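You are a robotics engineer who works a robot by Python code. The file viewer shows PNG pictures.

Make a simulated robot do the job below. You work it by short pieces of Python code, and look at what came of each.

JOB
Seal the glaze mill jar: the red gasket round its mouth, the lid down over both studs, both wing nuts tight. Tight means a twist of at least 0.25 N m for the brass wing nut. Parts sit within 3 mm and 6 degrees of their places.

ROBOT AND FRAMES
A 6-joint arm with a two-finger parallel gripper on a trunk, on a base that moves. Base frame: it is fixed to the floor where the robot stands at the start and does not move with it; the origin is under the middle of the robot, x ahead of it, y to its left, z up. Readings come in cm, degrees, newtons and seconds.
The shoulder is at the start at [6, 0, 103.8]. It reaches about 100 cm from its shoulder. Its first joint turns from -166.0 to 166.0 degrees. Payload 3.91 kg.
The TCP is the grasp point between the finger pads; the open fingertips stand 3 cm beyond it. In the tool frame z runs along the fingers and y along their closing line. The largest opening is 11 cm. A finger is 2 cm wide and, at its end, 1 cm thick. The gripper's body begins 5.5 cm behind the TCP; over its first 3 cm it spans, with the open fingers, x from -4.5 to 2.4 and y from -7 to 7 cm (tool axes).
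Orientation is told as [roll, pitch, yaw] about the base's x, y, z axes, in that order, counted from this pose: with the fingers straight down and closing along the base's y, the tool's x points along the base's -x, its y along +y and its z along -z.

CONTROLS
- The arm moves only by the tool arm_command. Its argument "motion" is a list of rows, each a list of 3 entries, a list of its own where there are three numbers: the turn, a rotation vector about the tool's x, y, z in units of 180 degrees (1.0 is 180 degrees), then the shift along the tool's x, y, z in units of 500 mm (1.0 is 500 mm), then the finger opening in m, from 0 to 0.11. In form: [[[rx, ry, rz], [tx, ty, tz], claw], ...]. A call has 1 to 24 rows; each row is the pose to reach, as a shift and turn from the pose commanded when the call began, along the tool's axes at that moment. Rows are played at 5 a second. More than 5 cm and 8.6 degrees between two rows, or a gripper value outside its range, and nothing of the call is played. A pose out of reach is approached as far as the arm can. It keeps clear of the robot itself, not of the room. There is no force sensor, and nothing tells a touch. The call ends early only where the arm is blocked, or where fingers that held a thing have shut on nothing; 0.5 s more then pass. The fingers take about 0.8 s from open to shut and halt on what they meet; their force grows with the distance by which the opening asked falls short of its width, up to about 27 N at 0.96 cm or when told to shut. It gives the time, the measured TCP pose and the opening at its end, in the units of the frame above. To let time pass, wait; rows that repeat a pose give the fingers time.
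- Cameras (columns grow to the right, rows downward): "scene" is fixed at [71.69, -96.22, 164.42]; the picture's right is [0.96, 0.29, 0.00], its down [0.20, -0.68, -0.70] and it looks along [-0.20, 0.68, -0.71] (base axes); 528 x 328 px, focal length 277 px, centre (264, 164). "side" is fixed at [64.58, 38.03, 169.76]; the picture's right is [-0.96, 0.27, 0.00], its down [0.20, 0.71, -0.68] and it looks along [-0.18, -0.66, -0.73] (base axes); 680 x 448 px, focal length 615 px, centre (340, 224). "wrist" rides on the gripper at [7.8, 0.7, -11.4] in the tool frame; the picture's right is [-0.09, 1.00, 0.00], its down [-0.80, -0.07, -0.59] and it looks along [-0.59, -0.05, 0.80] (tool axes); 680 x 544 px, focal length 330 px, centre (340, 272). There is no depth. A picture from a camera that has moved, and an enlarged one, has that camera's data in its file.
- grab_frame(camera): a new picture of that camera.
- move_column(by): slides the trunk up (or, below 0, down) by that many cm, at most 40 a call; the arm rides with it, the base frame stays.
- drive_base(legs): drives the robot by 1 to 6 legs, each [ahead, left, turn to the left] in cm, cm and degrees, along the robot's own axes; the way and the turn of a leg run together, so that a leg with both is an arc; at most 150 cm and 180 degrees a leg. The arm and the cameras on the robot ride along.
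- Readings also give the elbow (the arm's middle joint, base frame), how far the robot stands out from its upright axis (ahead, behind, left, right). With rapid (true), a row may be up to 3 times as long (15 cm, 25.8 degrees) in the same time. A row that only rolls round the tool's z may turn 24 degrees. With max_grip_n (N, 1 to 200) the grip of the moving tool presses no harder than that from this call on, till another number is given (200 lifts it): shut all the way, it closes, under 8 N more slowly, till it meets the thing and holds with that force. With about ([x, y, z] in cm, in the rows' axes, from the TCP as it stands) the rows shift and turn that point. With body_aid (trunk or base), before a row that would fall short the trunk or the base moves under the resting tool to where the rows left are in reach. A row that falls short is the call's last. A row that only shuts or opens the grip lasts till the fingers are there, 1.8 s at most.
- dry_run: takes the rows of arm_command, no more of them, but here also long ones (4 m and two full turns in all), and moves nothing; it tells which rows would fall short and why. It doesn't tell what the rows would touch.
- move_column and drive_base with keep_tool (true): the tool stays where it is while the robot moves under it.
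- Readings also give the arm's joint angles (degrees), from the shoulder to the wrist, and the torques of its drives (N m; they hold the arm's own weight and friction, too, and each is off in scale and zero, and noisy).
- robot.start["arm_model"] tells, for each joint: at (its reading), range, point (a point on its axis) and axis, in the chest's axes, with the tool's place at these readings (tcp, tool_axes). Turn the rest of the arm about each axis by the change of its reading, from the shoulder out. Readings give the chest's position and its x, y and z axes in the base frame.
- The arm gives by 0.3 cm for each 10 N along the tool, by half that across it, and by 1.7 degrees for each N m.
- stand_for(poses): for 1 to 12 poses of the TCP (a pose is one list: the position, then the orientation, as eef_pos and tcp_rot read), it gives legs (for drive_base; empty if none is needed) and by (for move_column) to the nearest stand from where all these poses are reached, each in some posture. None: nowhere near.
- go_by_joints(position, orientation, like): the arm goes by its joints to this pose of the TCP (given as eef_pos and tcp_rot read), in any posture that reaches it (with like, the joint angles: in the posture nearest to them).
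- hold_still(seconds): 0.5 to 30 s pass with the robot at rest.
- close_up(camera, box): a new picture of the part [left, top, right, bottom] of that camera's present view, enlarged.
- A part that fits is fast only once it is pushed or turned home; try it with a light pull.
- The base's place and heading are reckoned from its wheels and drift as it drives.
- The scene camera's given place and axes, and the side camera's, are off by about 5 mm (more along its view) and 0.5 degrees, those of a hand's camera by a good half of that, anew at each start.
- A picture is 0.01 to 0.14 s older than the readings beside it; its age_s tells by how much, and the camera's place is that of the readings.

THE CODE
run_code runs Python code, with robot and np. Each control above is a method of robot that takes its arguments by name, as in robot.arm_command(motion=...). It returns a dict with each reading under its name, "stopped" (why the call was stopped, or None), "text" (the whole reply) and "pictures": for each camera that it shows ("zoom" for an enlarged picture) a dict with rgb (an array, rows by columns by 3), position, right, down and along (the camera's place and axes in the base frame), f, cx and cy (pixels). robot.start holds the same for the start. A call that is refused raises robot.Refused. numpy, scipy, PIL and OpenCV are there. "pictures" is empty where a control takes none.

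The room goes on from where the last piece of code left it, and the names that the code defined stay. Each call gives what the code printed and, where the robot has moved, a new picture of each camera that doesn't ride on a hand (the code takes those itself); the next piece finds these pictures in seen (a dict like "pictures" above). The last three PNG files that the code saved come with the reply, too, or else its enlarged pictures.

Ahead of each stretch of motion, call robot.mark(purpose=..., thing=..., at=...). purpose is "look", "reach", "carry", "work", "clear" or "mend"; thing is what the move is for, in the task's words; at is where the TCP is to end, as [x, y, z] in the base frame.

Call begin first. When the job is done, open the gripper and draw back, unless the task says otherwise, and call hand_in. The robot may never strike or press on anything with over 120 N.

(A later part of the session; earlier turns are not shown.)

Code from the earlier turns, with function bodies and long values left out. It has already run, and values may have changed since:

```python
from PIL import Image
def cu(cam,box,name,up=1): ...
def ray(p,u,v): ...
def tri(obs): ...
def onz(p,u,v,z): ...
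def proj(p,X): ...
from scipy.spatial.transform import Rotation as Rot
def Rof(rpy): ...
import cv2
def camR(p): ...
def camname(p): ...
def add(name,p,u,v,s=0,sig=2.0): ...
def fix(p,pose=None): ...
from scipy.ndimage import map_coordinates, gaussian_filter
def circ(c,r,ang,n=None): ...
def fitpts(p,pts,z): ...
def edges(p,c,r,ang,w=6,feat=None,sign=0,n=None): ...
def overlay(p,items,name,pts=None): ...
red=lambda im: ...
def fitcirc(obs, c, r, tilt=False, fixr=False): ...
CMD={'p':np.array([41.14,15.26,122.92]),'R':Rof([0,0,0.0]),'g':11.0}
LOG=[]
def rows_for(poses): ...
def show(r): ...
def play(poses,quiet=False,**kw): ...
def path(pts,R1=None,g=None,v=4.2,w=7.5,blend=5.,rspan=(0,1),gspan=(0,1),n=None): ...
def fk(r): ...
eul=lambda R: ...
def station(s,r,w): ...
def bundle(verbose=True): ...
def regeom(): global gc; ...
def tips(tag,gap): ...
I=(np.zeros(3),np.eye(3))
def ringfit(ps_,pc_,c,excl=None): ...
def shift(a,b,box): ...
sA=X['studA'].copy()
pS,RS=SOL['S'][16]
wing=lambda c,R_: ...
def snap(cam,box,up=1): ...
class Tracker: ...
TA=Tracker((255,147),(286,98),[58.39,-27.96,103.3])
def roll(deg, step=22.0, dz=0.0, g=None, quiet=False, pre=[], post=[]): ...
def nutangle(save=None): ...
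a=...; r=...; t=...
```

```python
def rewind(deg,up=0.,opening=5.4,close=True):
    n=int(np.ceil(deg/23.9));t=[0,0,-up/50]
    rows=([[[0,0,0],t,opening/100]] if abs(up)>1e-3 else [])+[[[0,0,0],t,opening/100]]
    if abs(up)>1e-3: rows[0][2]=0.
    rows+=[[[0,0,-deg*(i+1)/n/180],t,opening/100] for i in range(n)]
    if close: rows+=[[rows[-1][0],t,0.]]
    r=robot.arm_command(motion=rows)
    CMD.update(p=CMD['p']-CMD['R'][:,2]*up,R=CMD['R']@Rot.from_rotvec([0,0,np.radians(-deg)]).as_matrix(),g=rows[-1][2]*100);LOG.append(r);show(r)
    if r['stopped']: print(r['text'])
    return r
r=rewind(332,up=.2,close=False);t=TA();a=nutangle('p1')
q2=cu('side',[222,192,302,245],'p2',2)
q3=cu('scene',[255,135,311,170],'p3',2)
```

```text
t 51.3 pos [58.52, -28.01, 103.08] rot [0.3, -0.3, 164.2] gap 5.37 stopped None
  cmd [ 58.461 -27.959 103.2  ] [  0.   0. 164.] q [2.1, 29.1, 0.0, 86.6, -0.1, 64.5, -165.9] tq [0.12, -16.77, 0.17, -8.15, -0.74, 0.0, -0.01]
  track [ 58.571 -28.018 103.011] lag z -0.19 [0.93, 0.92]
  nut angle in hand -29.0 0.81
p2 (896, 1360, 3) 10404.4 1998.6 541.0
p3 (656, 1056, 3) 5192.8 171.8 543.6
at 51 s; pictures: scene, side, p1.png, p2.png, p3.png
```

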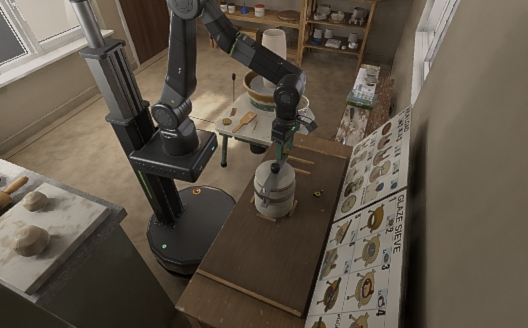

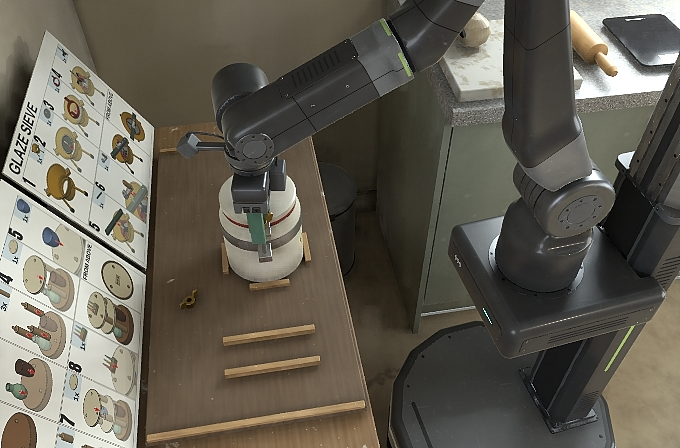

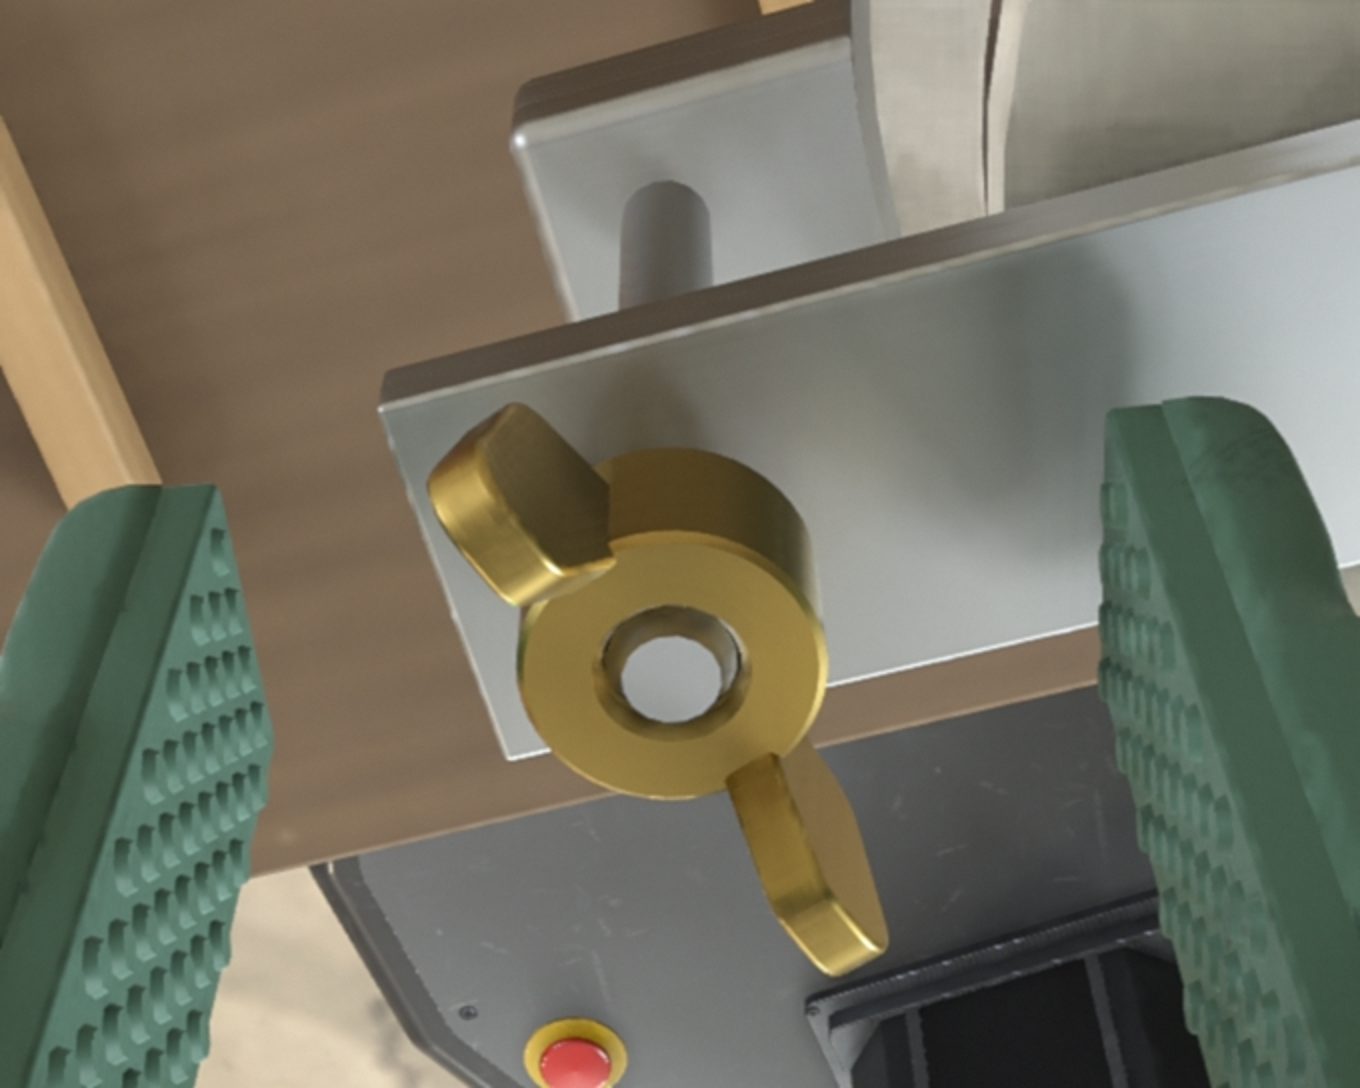

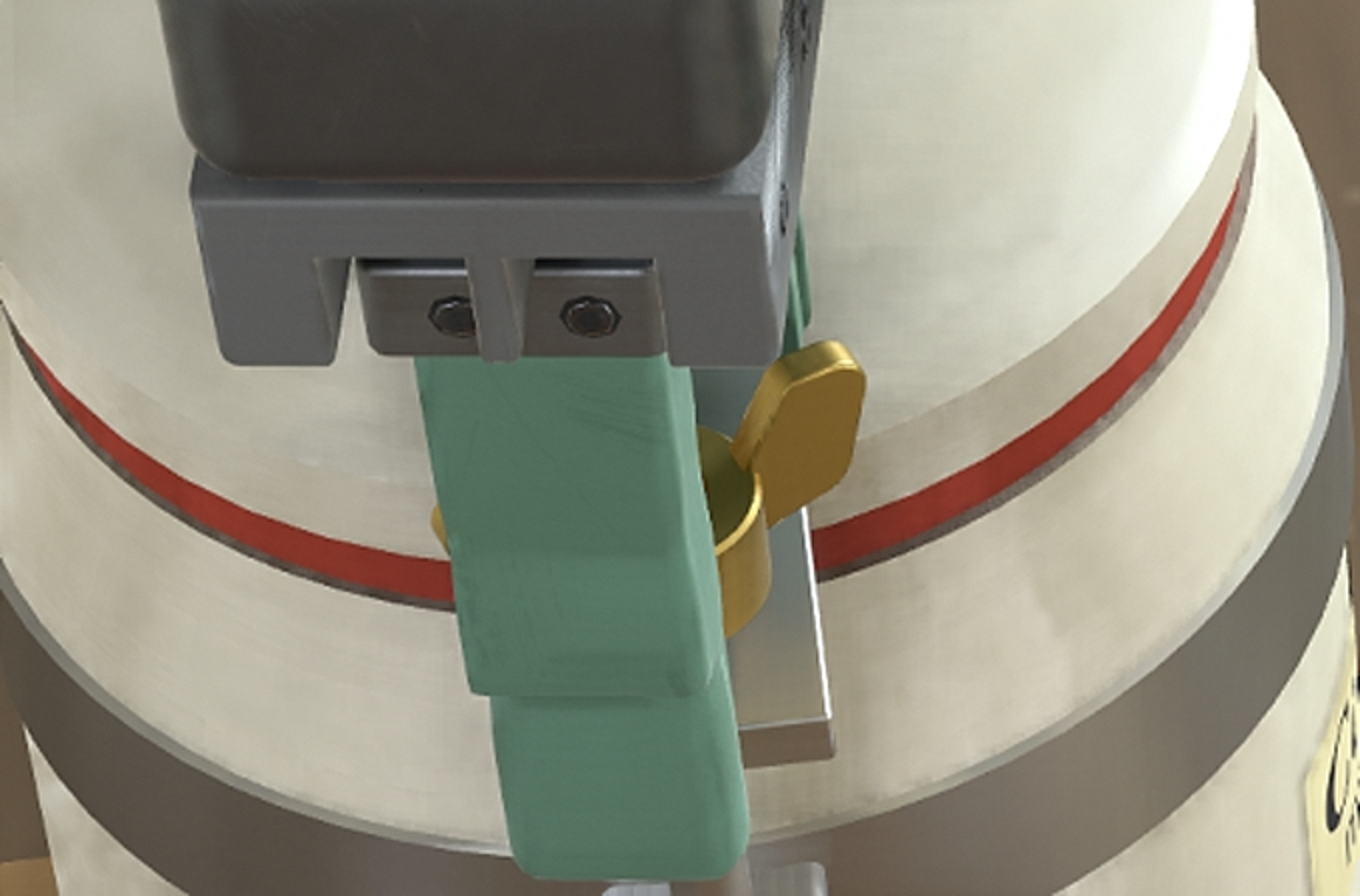

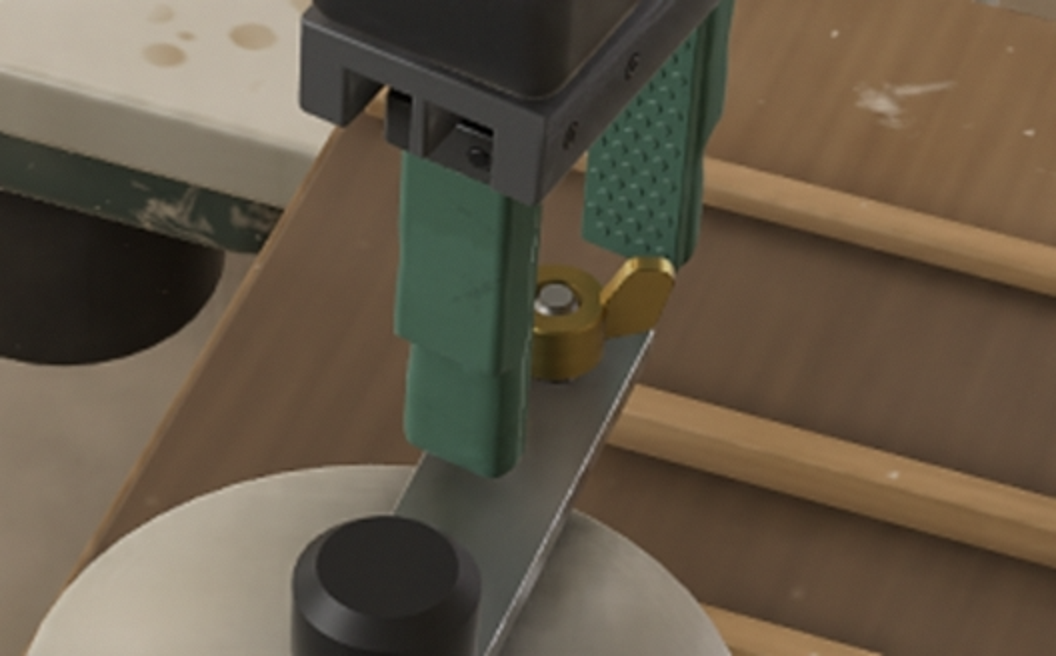

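```python
def tq(r): return r['joint torques'][6]
try: r=roll(188,23.6,dz=.07,g=0.,pre=[0.])
except robot.Refused as e:
    print('refused',e); r=roll(188,23.6,g=0.,pre=[0.])
t=TA();a=nutangle('p1')
if abs(tq(r))<.17:
    try: r=roll(141,23.6,dz=.05)
    except robot.Refused: r=roll(141,23.6)
    t=TA();a=nutangle('p2')
q2=cu('side',[222,192,302,245],'p3',2)
```

```text
t 54.6 pos [58.39, -28.05, 103.16] rot [0.1, 0.2, -24.4] gap 1.7 stopped None
  cmd [ 58.461 -27.959 103.13 ] [  0.   0. -24.] q [2.2, 29.1, 0.0, 86.8, 0.1, 64.2, 22.3] tq [0.31, -17.95, 0.21, -8.77, -1.2, -0.15, 0.01]
  track [ 58.564 -28.166 102.958] lag z -0.17 [0.95, 0.95]
  nut angle in hand -23.5 0.71
t 56.2 pos [58.34, -28.04, 103.11] rot [0.2, 0.3, -164.8] gap 1.7 stopped None
  cmd [ 58.461 -27.959 103.08 ] [   0.    0. -165.] q [2.1, 28.8, 0.0, 87.2, 0.1, 63.6, 163.0] tq [1.32, -17.72, 0.18, -7.25, -0.87, 0.67, 0.05]
  track [ 58.373 -28.109 102.908] lag z -0.17 [0.94, 0.95]
  nut angle in hand -24.5 0.57
p3 (896, 1360, 3) 10404.4 1998.6 541.0
at 56 s; pictures: scene, side, p1.png, p2.png, p3.png
```

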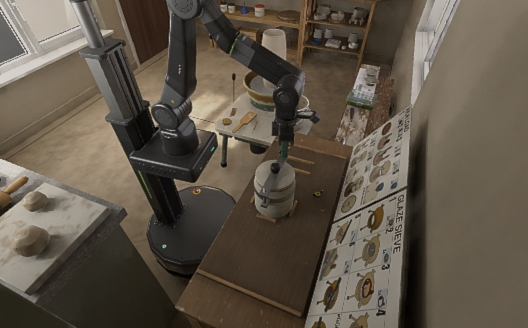

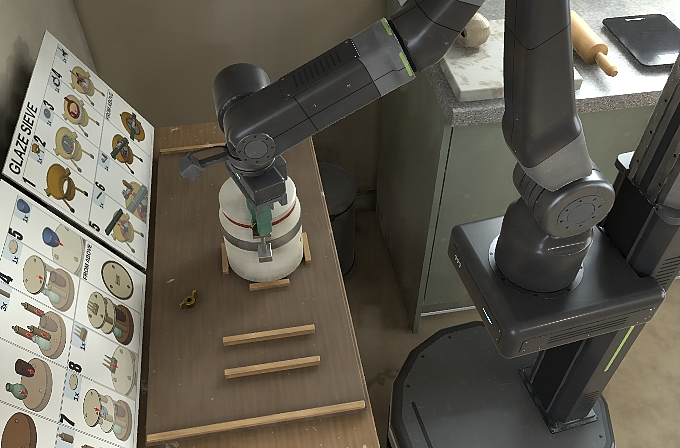

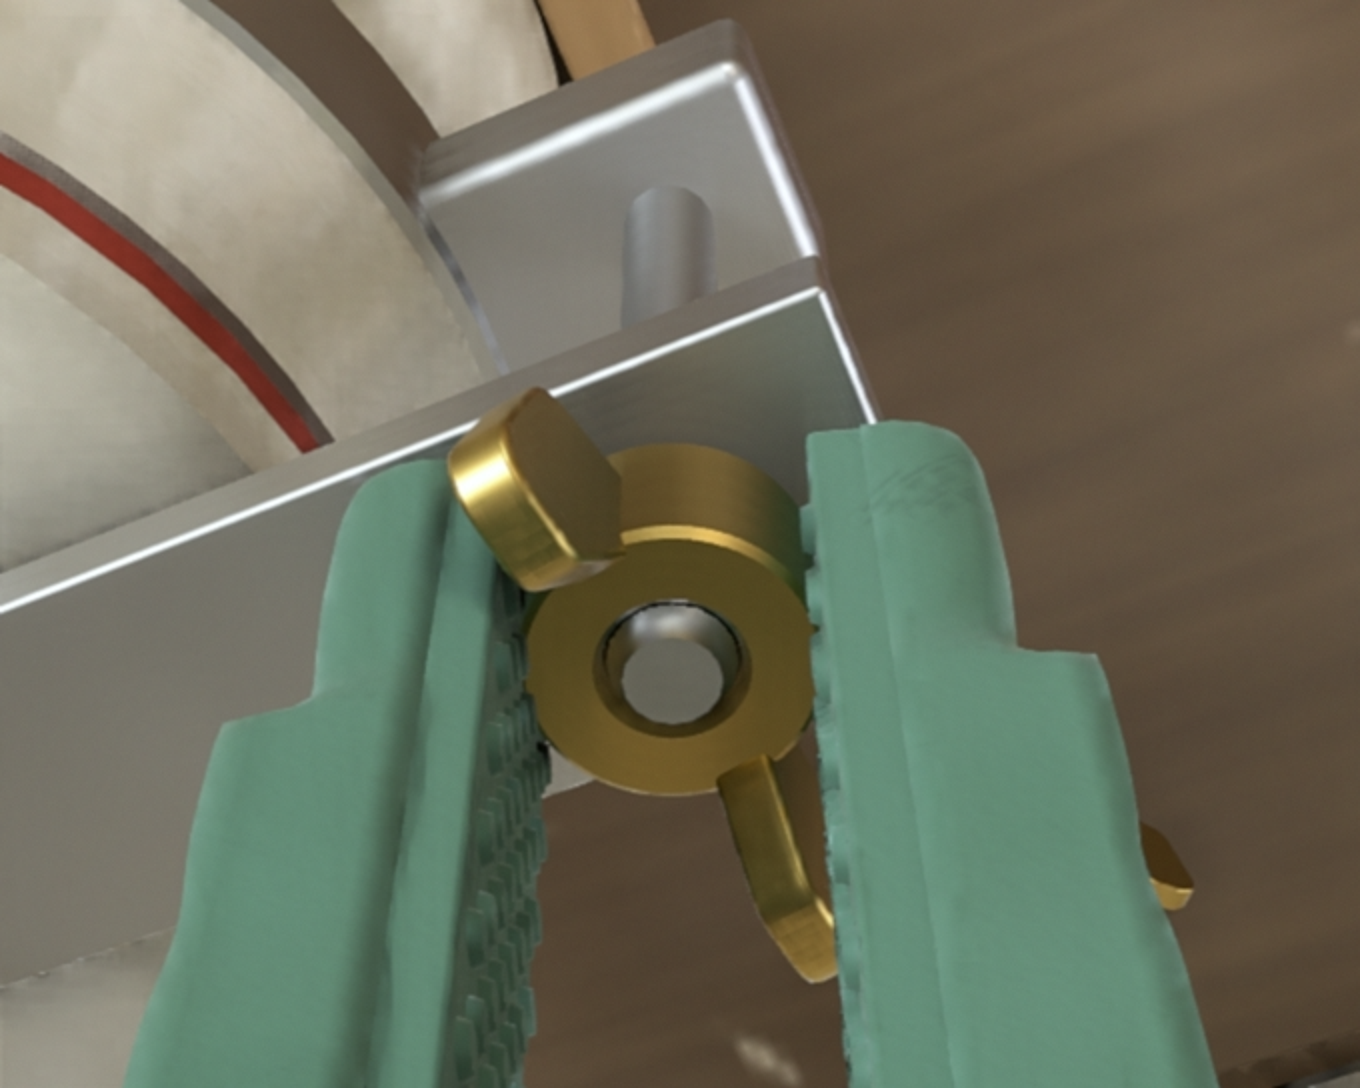

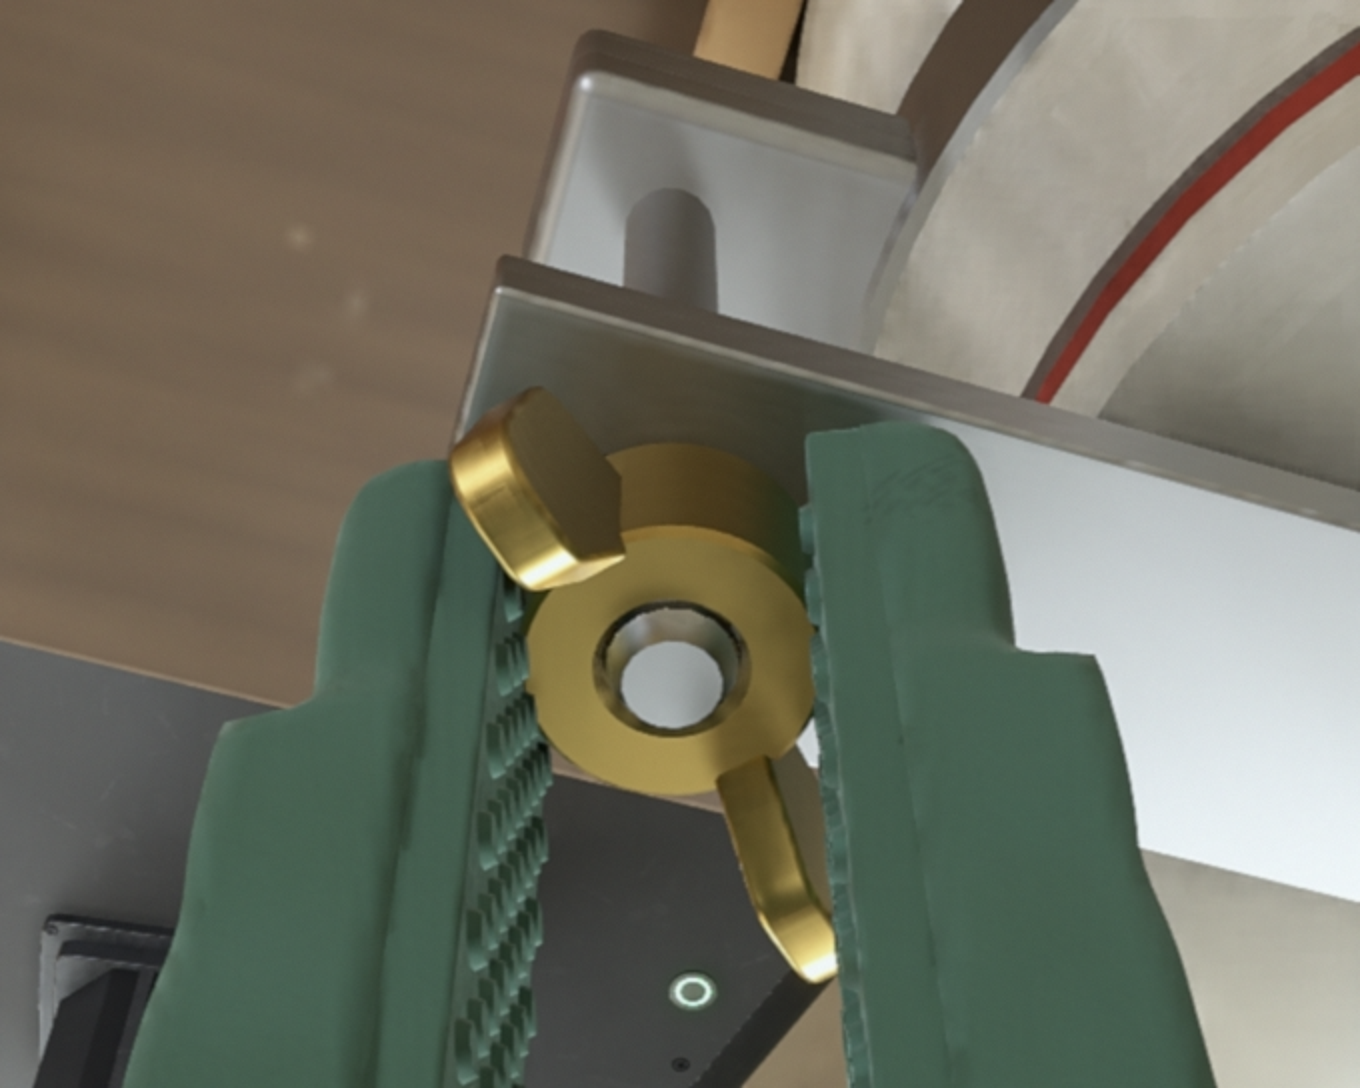

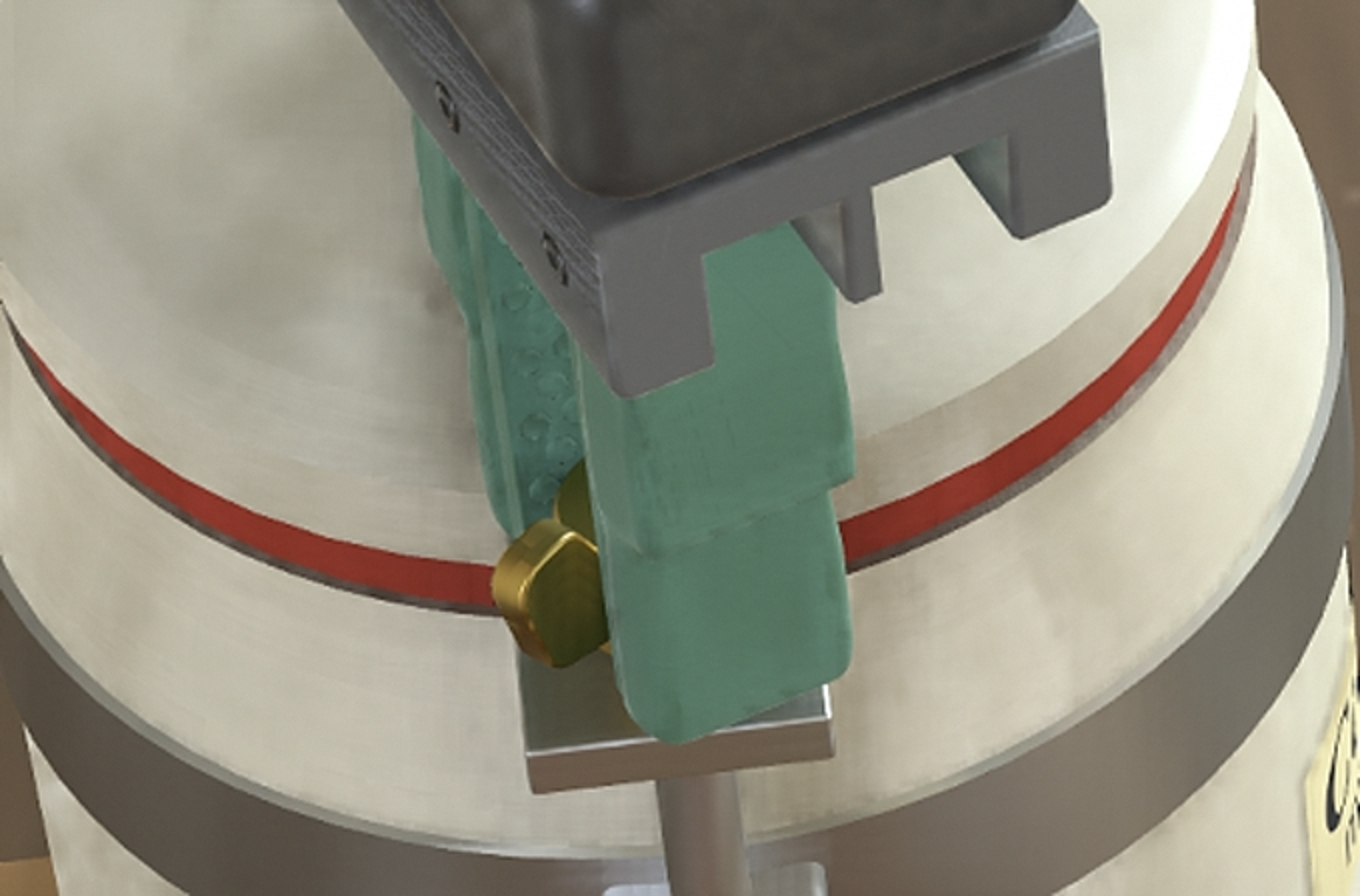

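```python
r=rewind(231,up=.1);a=nutangle('p1')
r=roll(235,23.6,dz=.08);t=TA();a=nutangle('p2')
q2=cu('side',[222,192,302,245],'p3',2)
```

```text
t 60.3 pos [58.43, -27.98, 103.23] rot [0.2, 0.1, 66.2] gap 1.7 stopped None
  cmd [ 58.461 -27.959 103.18 ] [ 0.  0. 66.] q [2.1, 29.0, 0.0, 86.8, 0.0, 64.4, -68.0] tq [0.49, -17.75, 0.29, -8.4, -1.01, 0.19, -0.03]
  nut angle in hand 24.0 0.63
t 62.9 pos [58.42, -28.03, 103.03] rot [-0.2, 0.1, -169.0] gap 1.69 stopped None
  cmd [ 58.461 -27.959 103.1  ] [   0.    0. -169.] q [2.2, 29.1, 0.0, 86.8, 0.2, 64.1, 166.9] tq [0.74, -16.17, 0.08, -7.93, -0.93, -0.07, 0.07]
  track [ 58.523 -28.184 102.963] lag z -0.14 [0.94, 0.95]
  nut angle in hand 20.5 0.77
p3 (896, 1360, 3) 10404.4 1998.6 541.0
at 63 s; pictures: scene, side, p1.png, p2.png, p3.png
```

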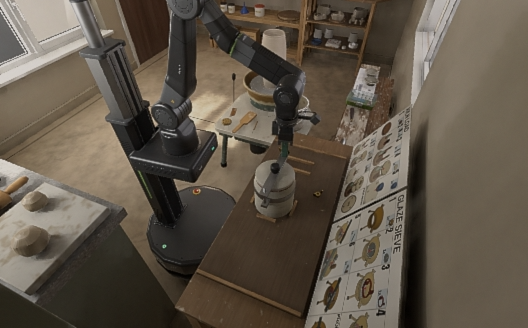

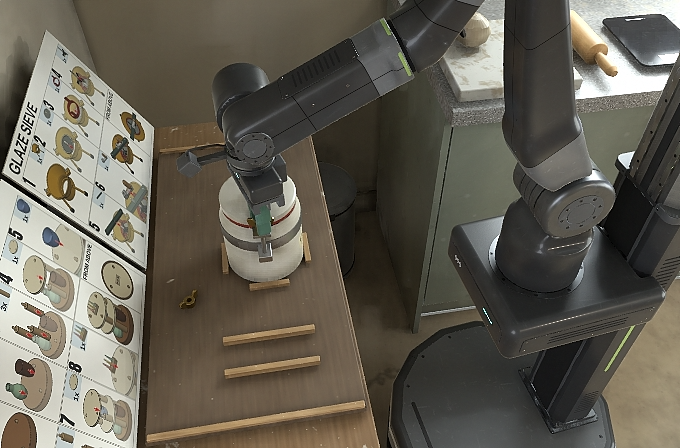

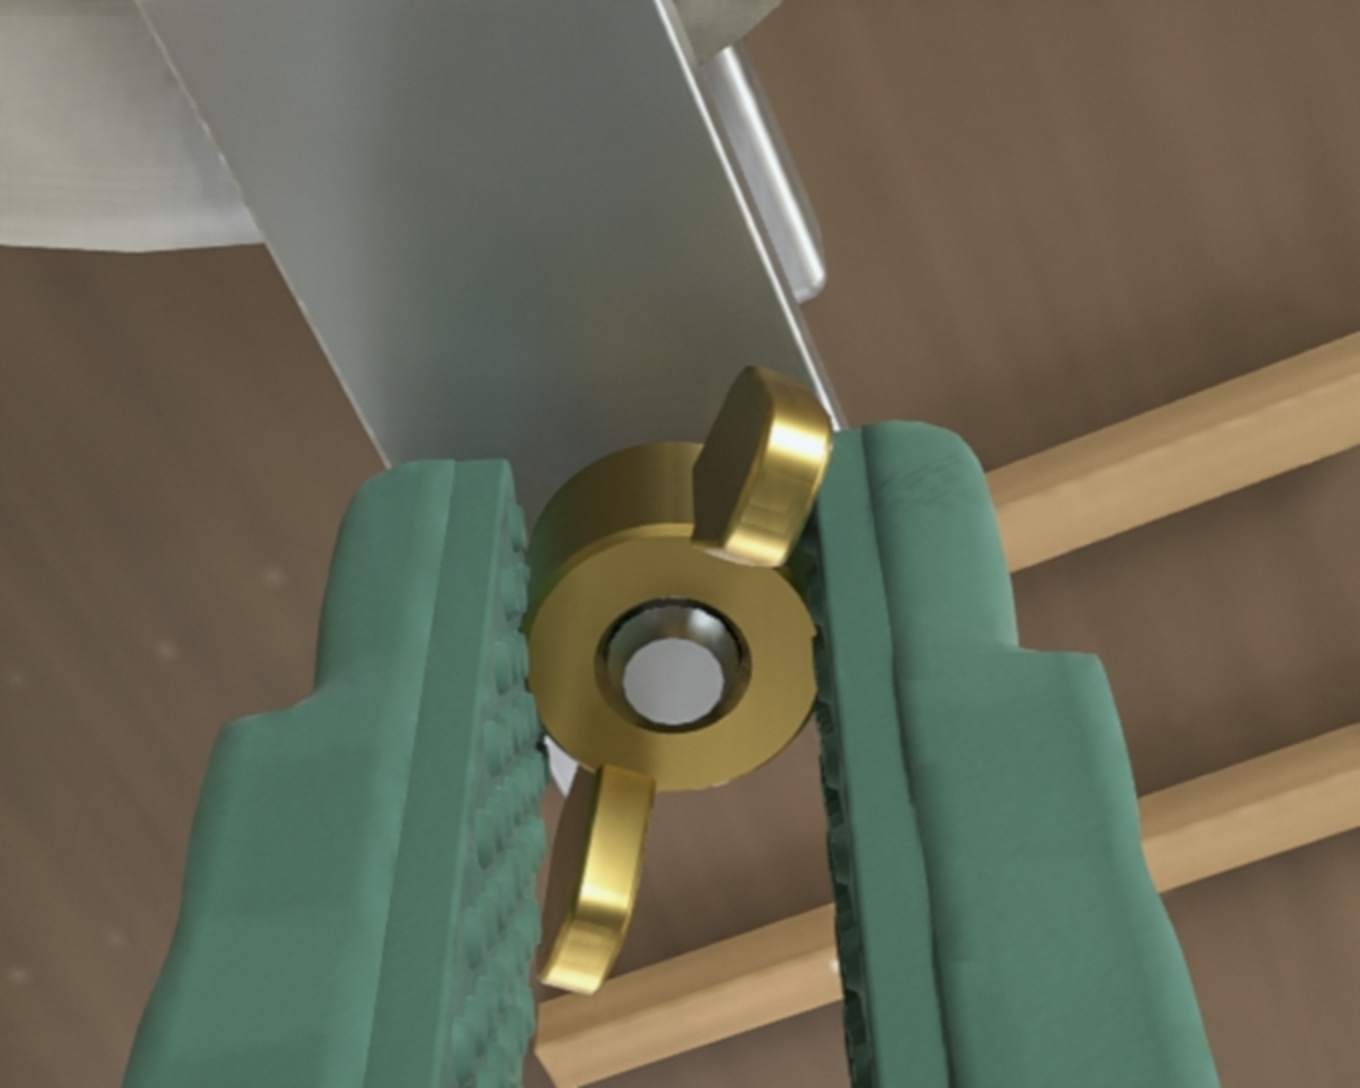

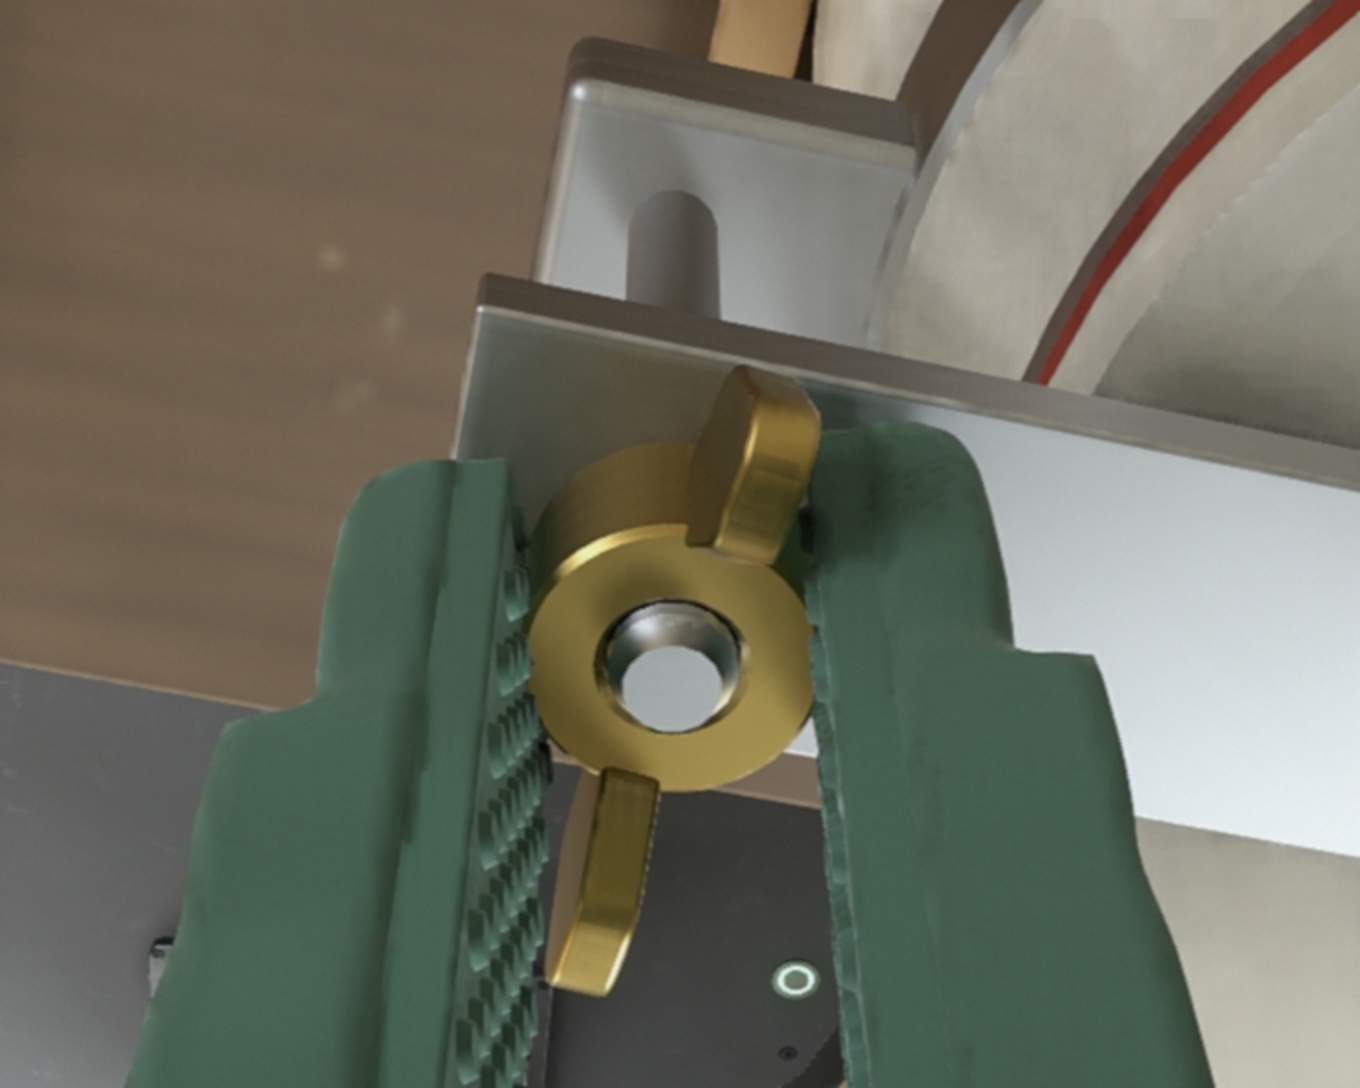

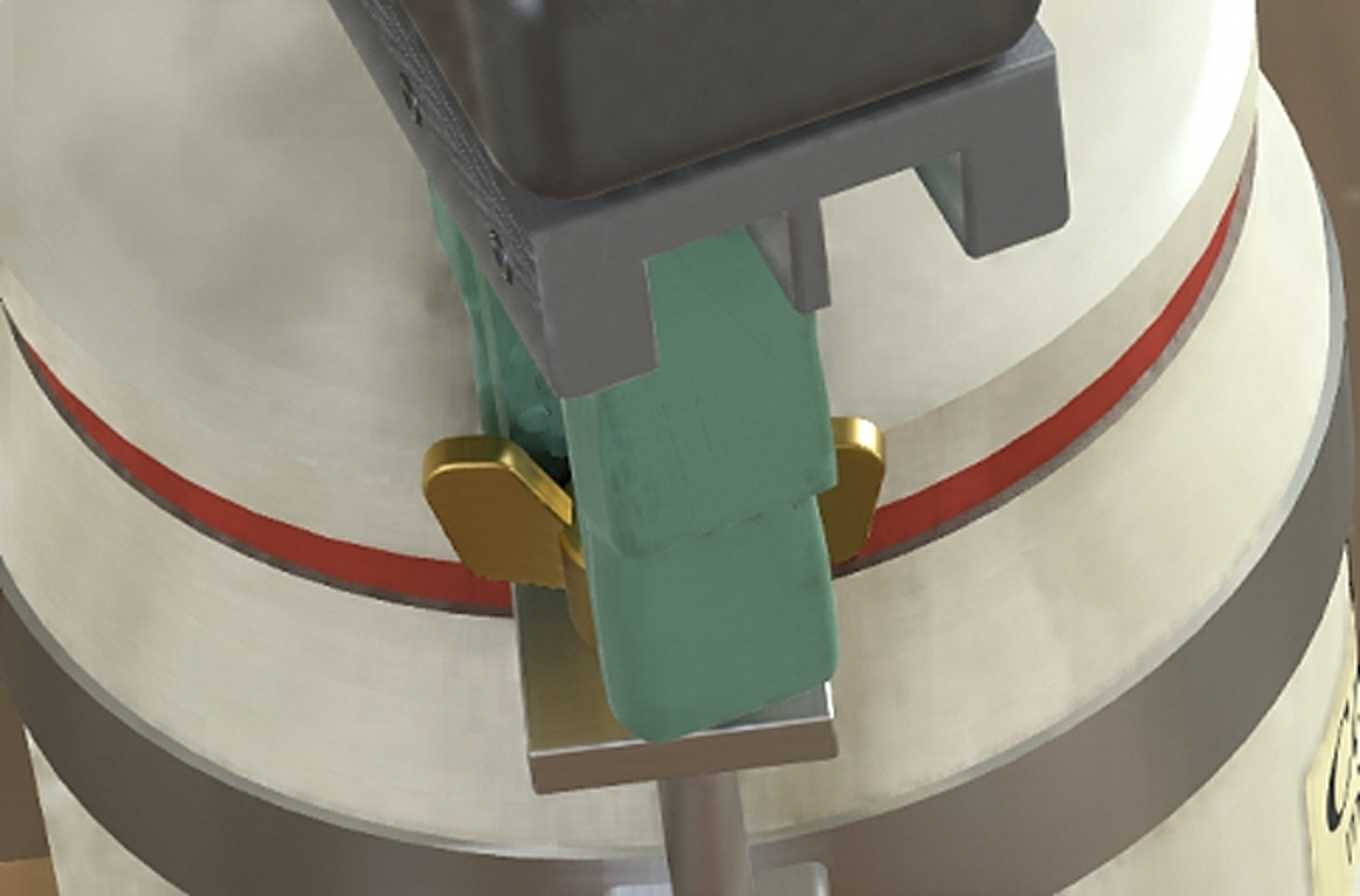

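```python
r=rewind(315,up=.05);a=nutangle()
for d in (189,126):
    r=roll(d,23.7,dz=d/360*.125);t=TA();a=nutangle('p2')
    if abs(tq(r))>.17: break
q2=cu('side',[222,192,302,245],'p3',2)
```

```text
t 67.9 pos [58.45, -28.11, 103.14] rot [0.1, -0.2, 146.2] gap 1.7 stopped None
  cmd [ 58.461 -27.959 103.15 ] [  0.   0. 146.] q [2.2, 29.0, 0.0, 86.7, 0.1, 64.4, -148.2] tq [0.22, -16.5, 0.3, -7.61, -1.02, -0.04, 0.05]
  nut angle in hand -22.0 0.66
t 70.1 pos [58.43, -27.9, 103.13] rot [0.0, 0.0, -43.1] gap 1.69 stopped None
  cmd [ 58.461 -27.959 103.084] [  0.   0. -43.] q [2.1, 29.0, 0.0, 87.0, 0.0, 64.0, 41.3] tq [0.48, -16.04, 0.1, -7.79, -0.95, 0.02, 0.04]
  track [ 58.424 -28.062 102.974] lag z -0.11 [0.95, 0.92]
  nut angle in hand -21.5 0.69
t 71.6 pos [58.48, -27.92, 103.08] rot [-0.1, 0.1, -169.0] gap 1.69 stopped None
  cmd [ 58.461 -27.959 103.041] [   0.    0. -169.] q [2.1, 29.1, 0.0, 86.9, 0.1, 64.0, 167.1] tq [0.73, -16.58, 0.19, -8.18, -0.99, -0.01, 0.07]
  track [ 58.492 -28.112 102.928] lag z -0.11 [0.95, 0.95]
  nut angle in hand -21.0 0.5
p3 (896, 1360, 3) 10404.4 1998.6 541.0
at 72 s; pictures: scene, side, p2.png, p3.png
```

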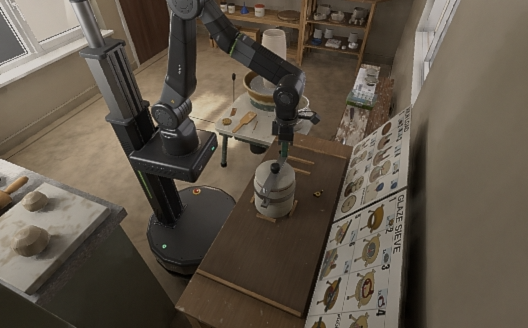

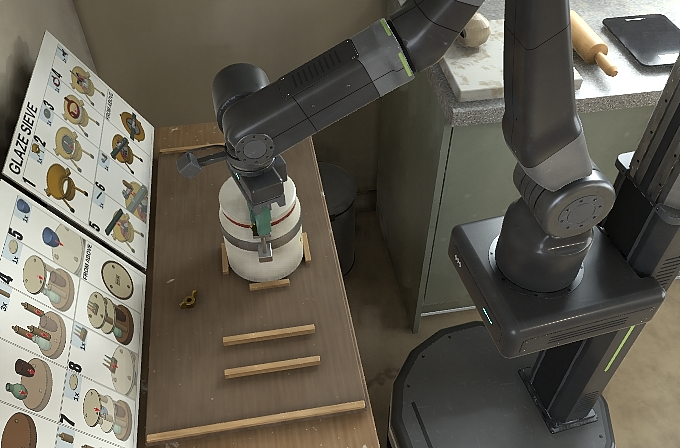

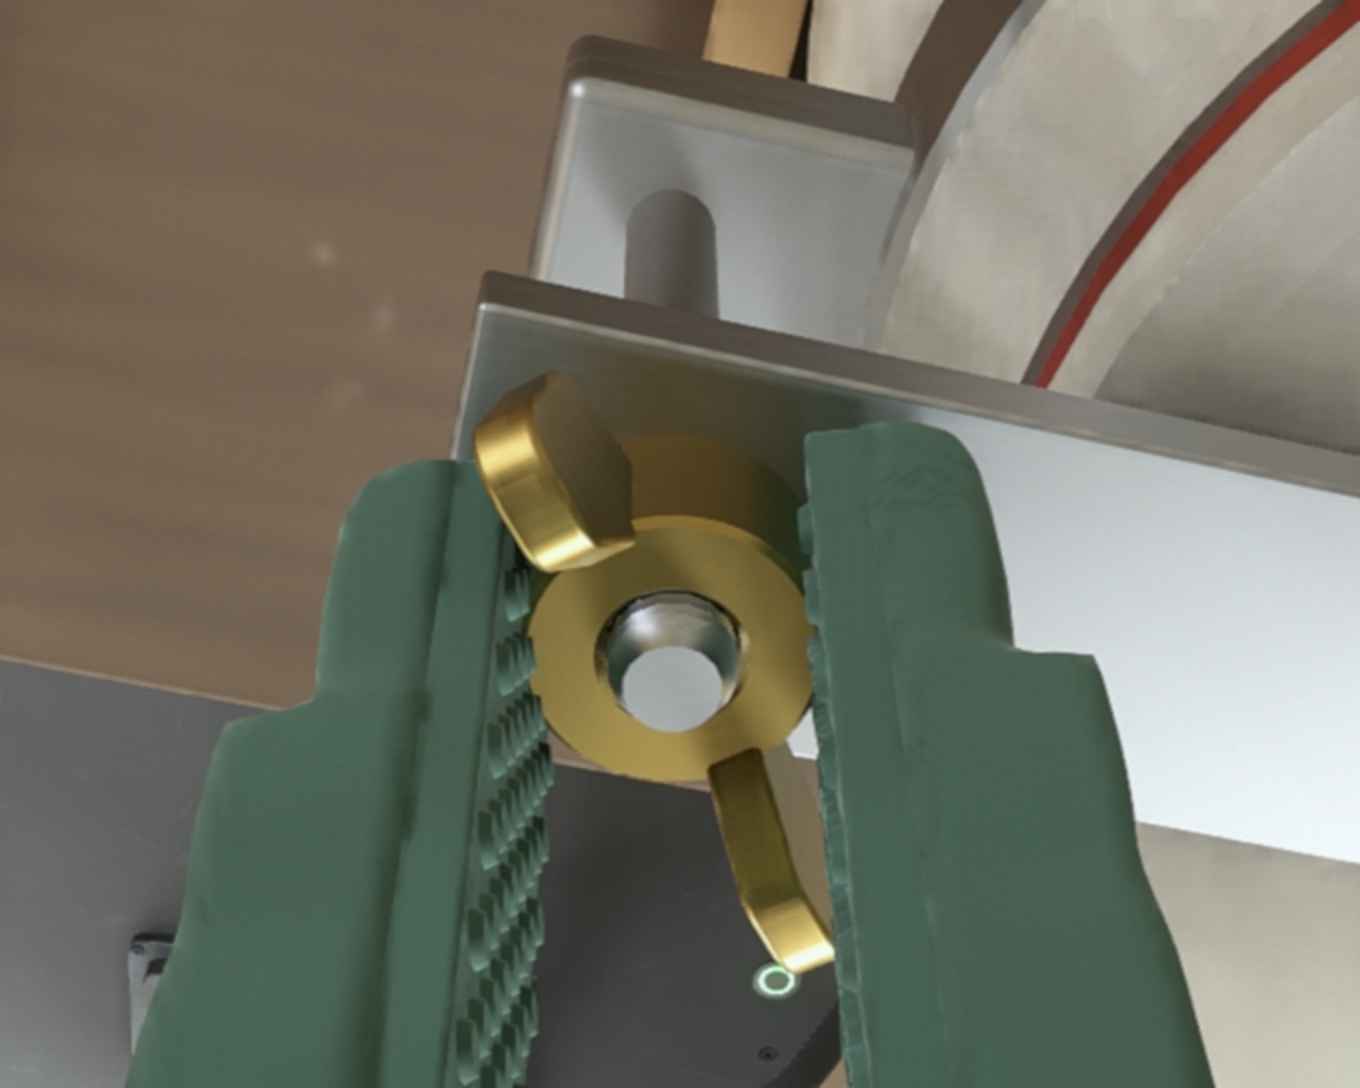

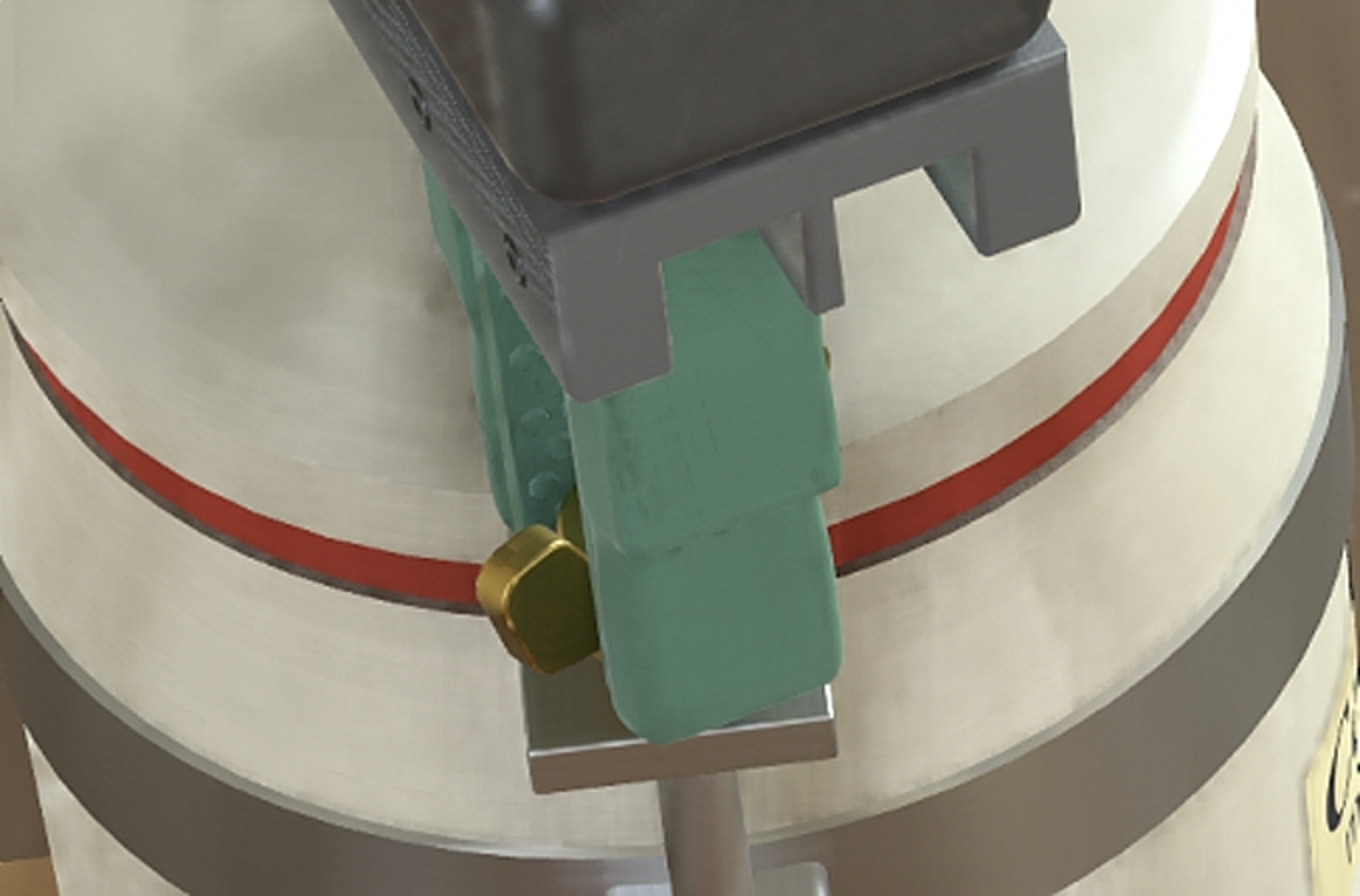

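```python
r=rewind(331,up=0);a=nutangle('p1')
for d in (142,47,47):
    r=roll(d,23.7,dz=d/360*.125);t=TA();a=nutangle('p2')
    if abs(tq(r))>.16 or a<-28: break
q2=cu('side',[215,150,315,256],'p3',2)
```

```text
t 76.6 pos [58.47, -27.93, 103.06] rot [-0.1, -0.2, 162.3] gap 1.75 stopped None
  cmd [ 58.461 -27.959 103.041] [  0.   0. 162.] q [2.2, 29.2, 0.0, 86.8, 0.2, 64.2, -164.2] tq [0.24, -16.33, 0.04, -7.68, -0.86, -0.19, -0.04]
  nut angle in hand -27.0 0.64
t 78.3 pos [58.45, -27.93, 103.01] rot [0.0, 0.1, 20.0] gap 1.74 stopped None
  cmd [ 58.461 -27.959 102.991] [ 0.  0. 20.] q [2.1, 29.0, 0.0, 87.0, 0.0, 63.8, -21.7] tq [0.48, -17.32, 0.19, -9.17, -1.13, -0.05, 0.02]
  track [ 58.442 -28.101 102.86 ] lag z -0.13 [0.92, 0.96]
  nut angle in hand -27.0 0.65
t 79.1 pos [58.32, -28.04, 103.03] rot [0.0, 0.1, -27.2] gap 1.74 stopped None
  cmd [ 58.461 -27.959 102.975] [  0.   0. -27.] q [2.1, 29.1, 0.0, 87.0, 0.1, 63.9, 25.4] tq [0.77, -17.63, -0.09, -9.13, -1.09, 0.0, 0.01]
  track [ 58.484 -28.11  102.856] lag z -0.12 [0.93, 0.93]
  nut angle in hand -24.0 0.62
t 80.0 pos [58.33, -28.03, 103.02] rot [-0.1, 0.1, -73.9] gap 1.74 stopped None
  cmd [ 58.461 -27.959 102.959] [  0.   0. -74.] q [2.1, 29.1, 0.0, 87.0, 0.1, 63.8, 72.0] tq [0.7, -16.35, 0.23, -7.62, -0.87, -0.06, 0.11]
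  track [ 58.467 -28.137 102.829] lag z -0.13 [0.91, 0.94]
  nut angle in hand -26.5 0.65
p3 (896, 1360, 3) 5202.2 1314.0 625.6
at 80 s; pictures: scene, side, p1.png, p2.png, p3.png
```

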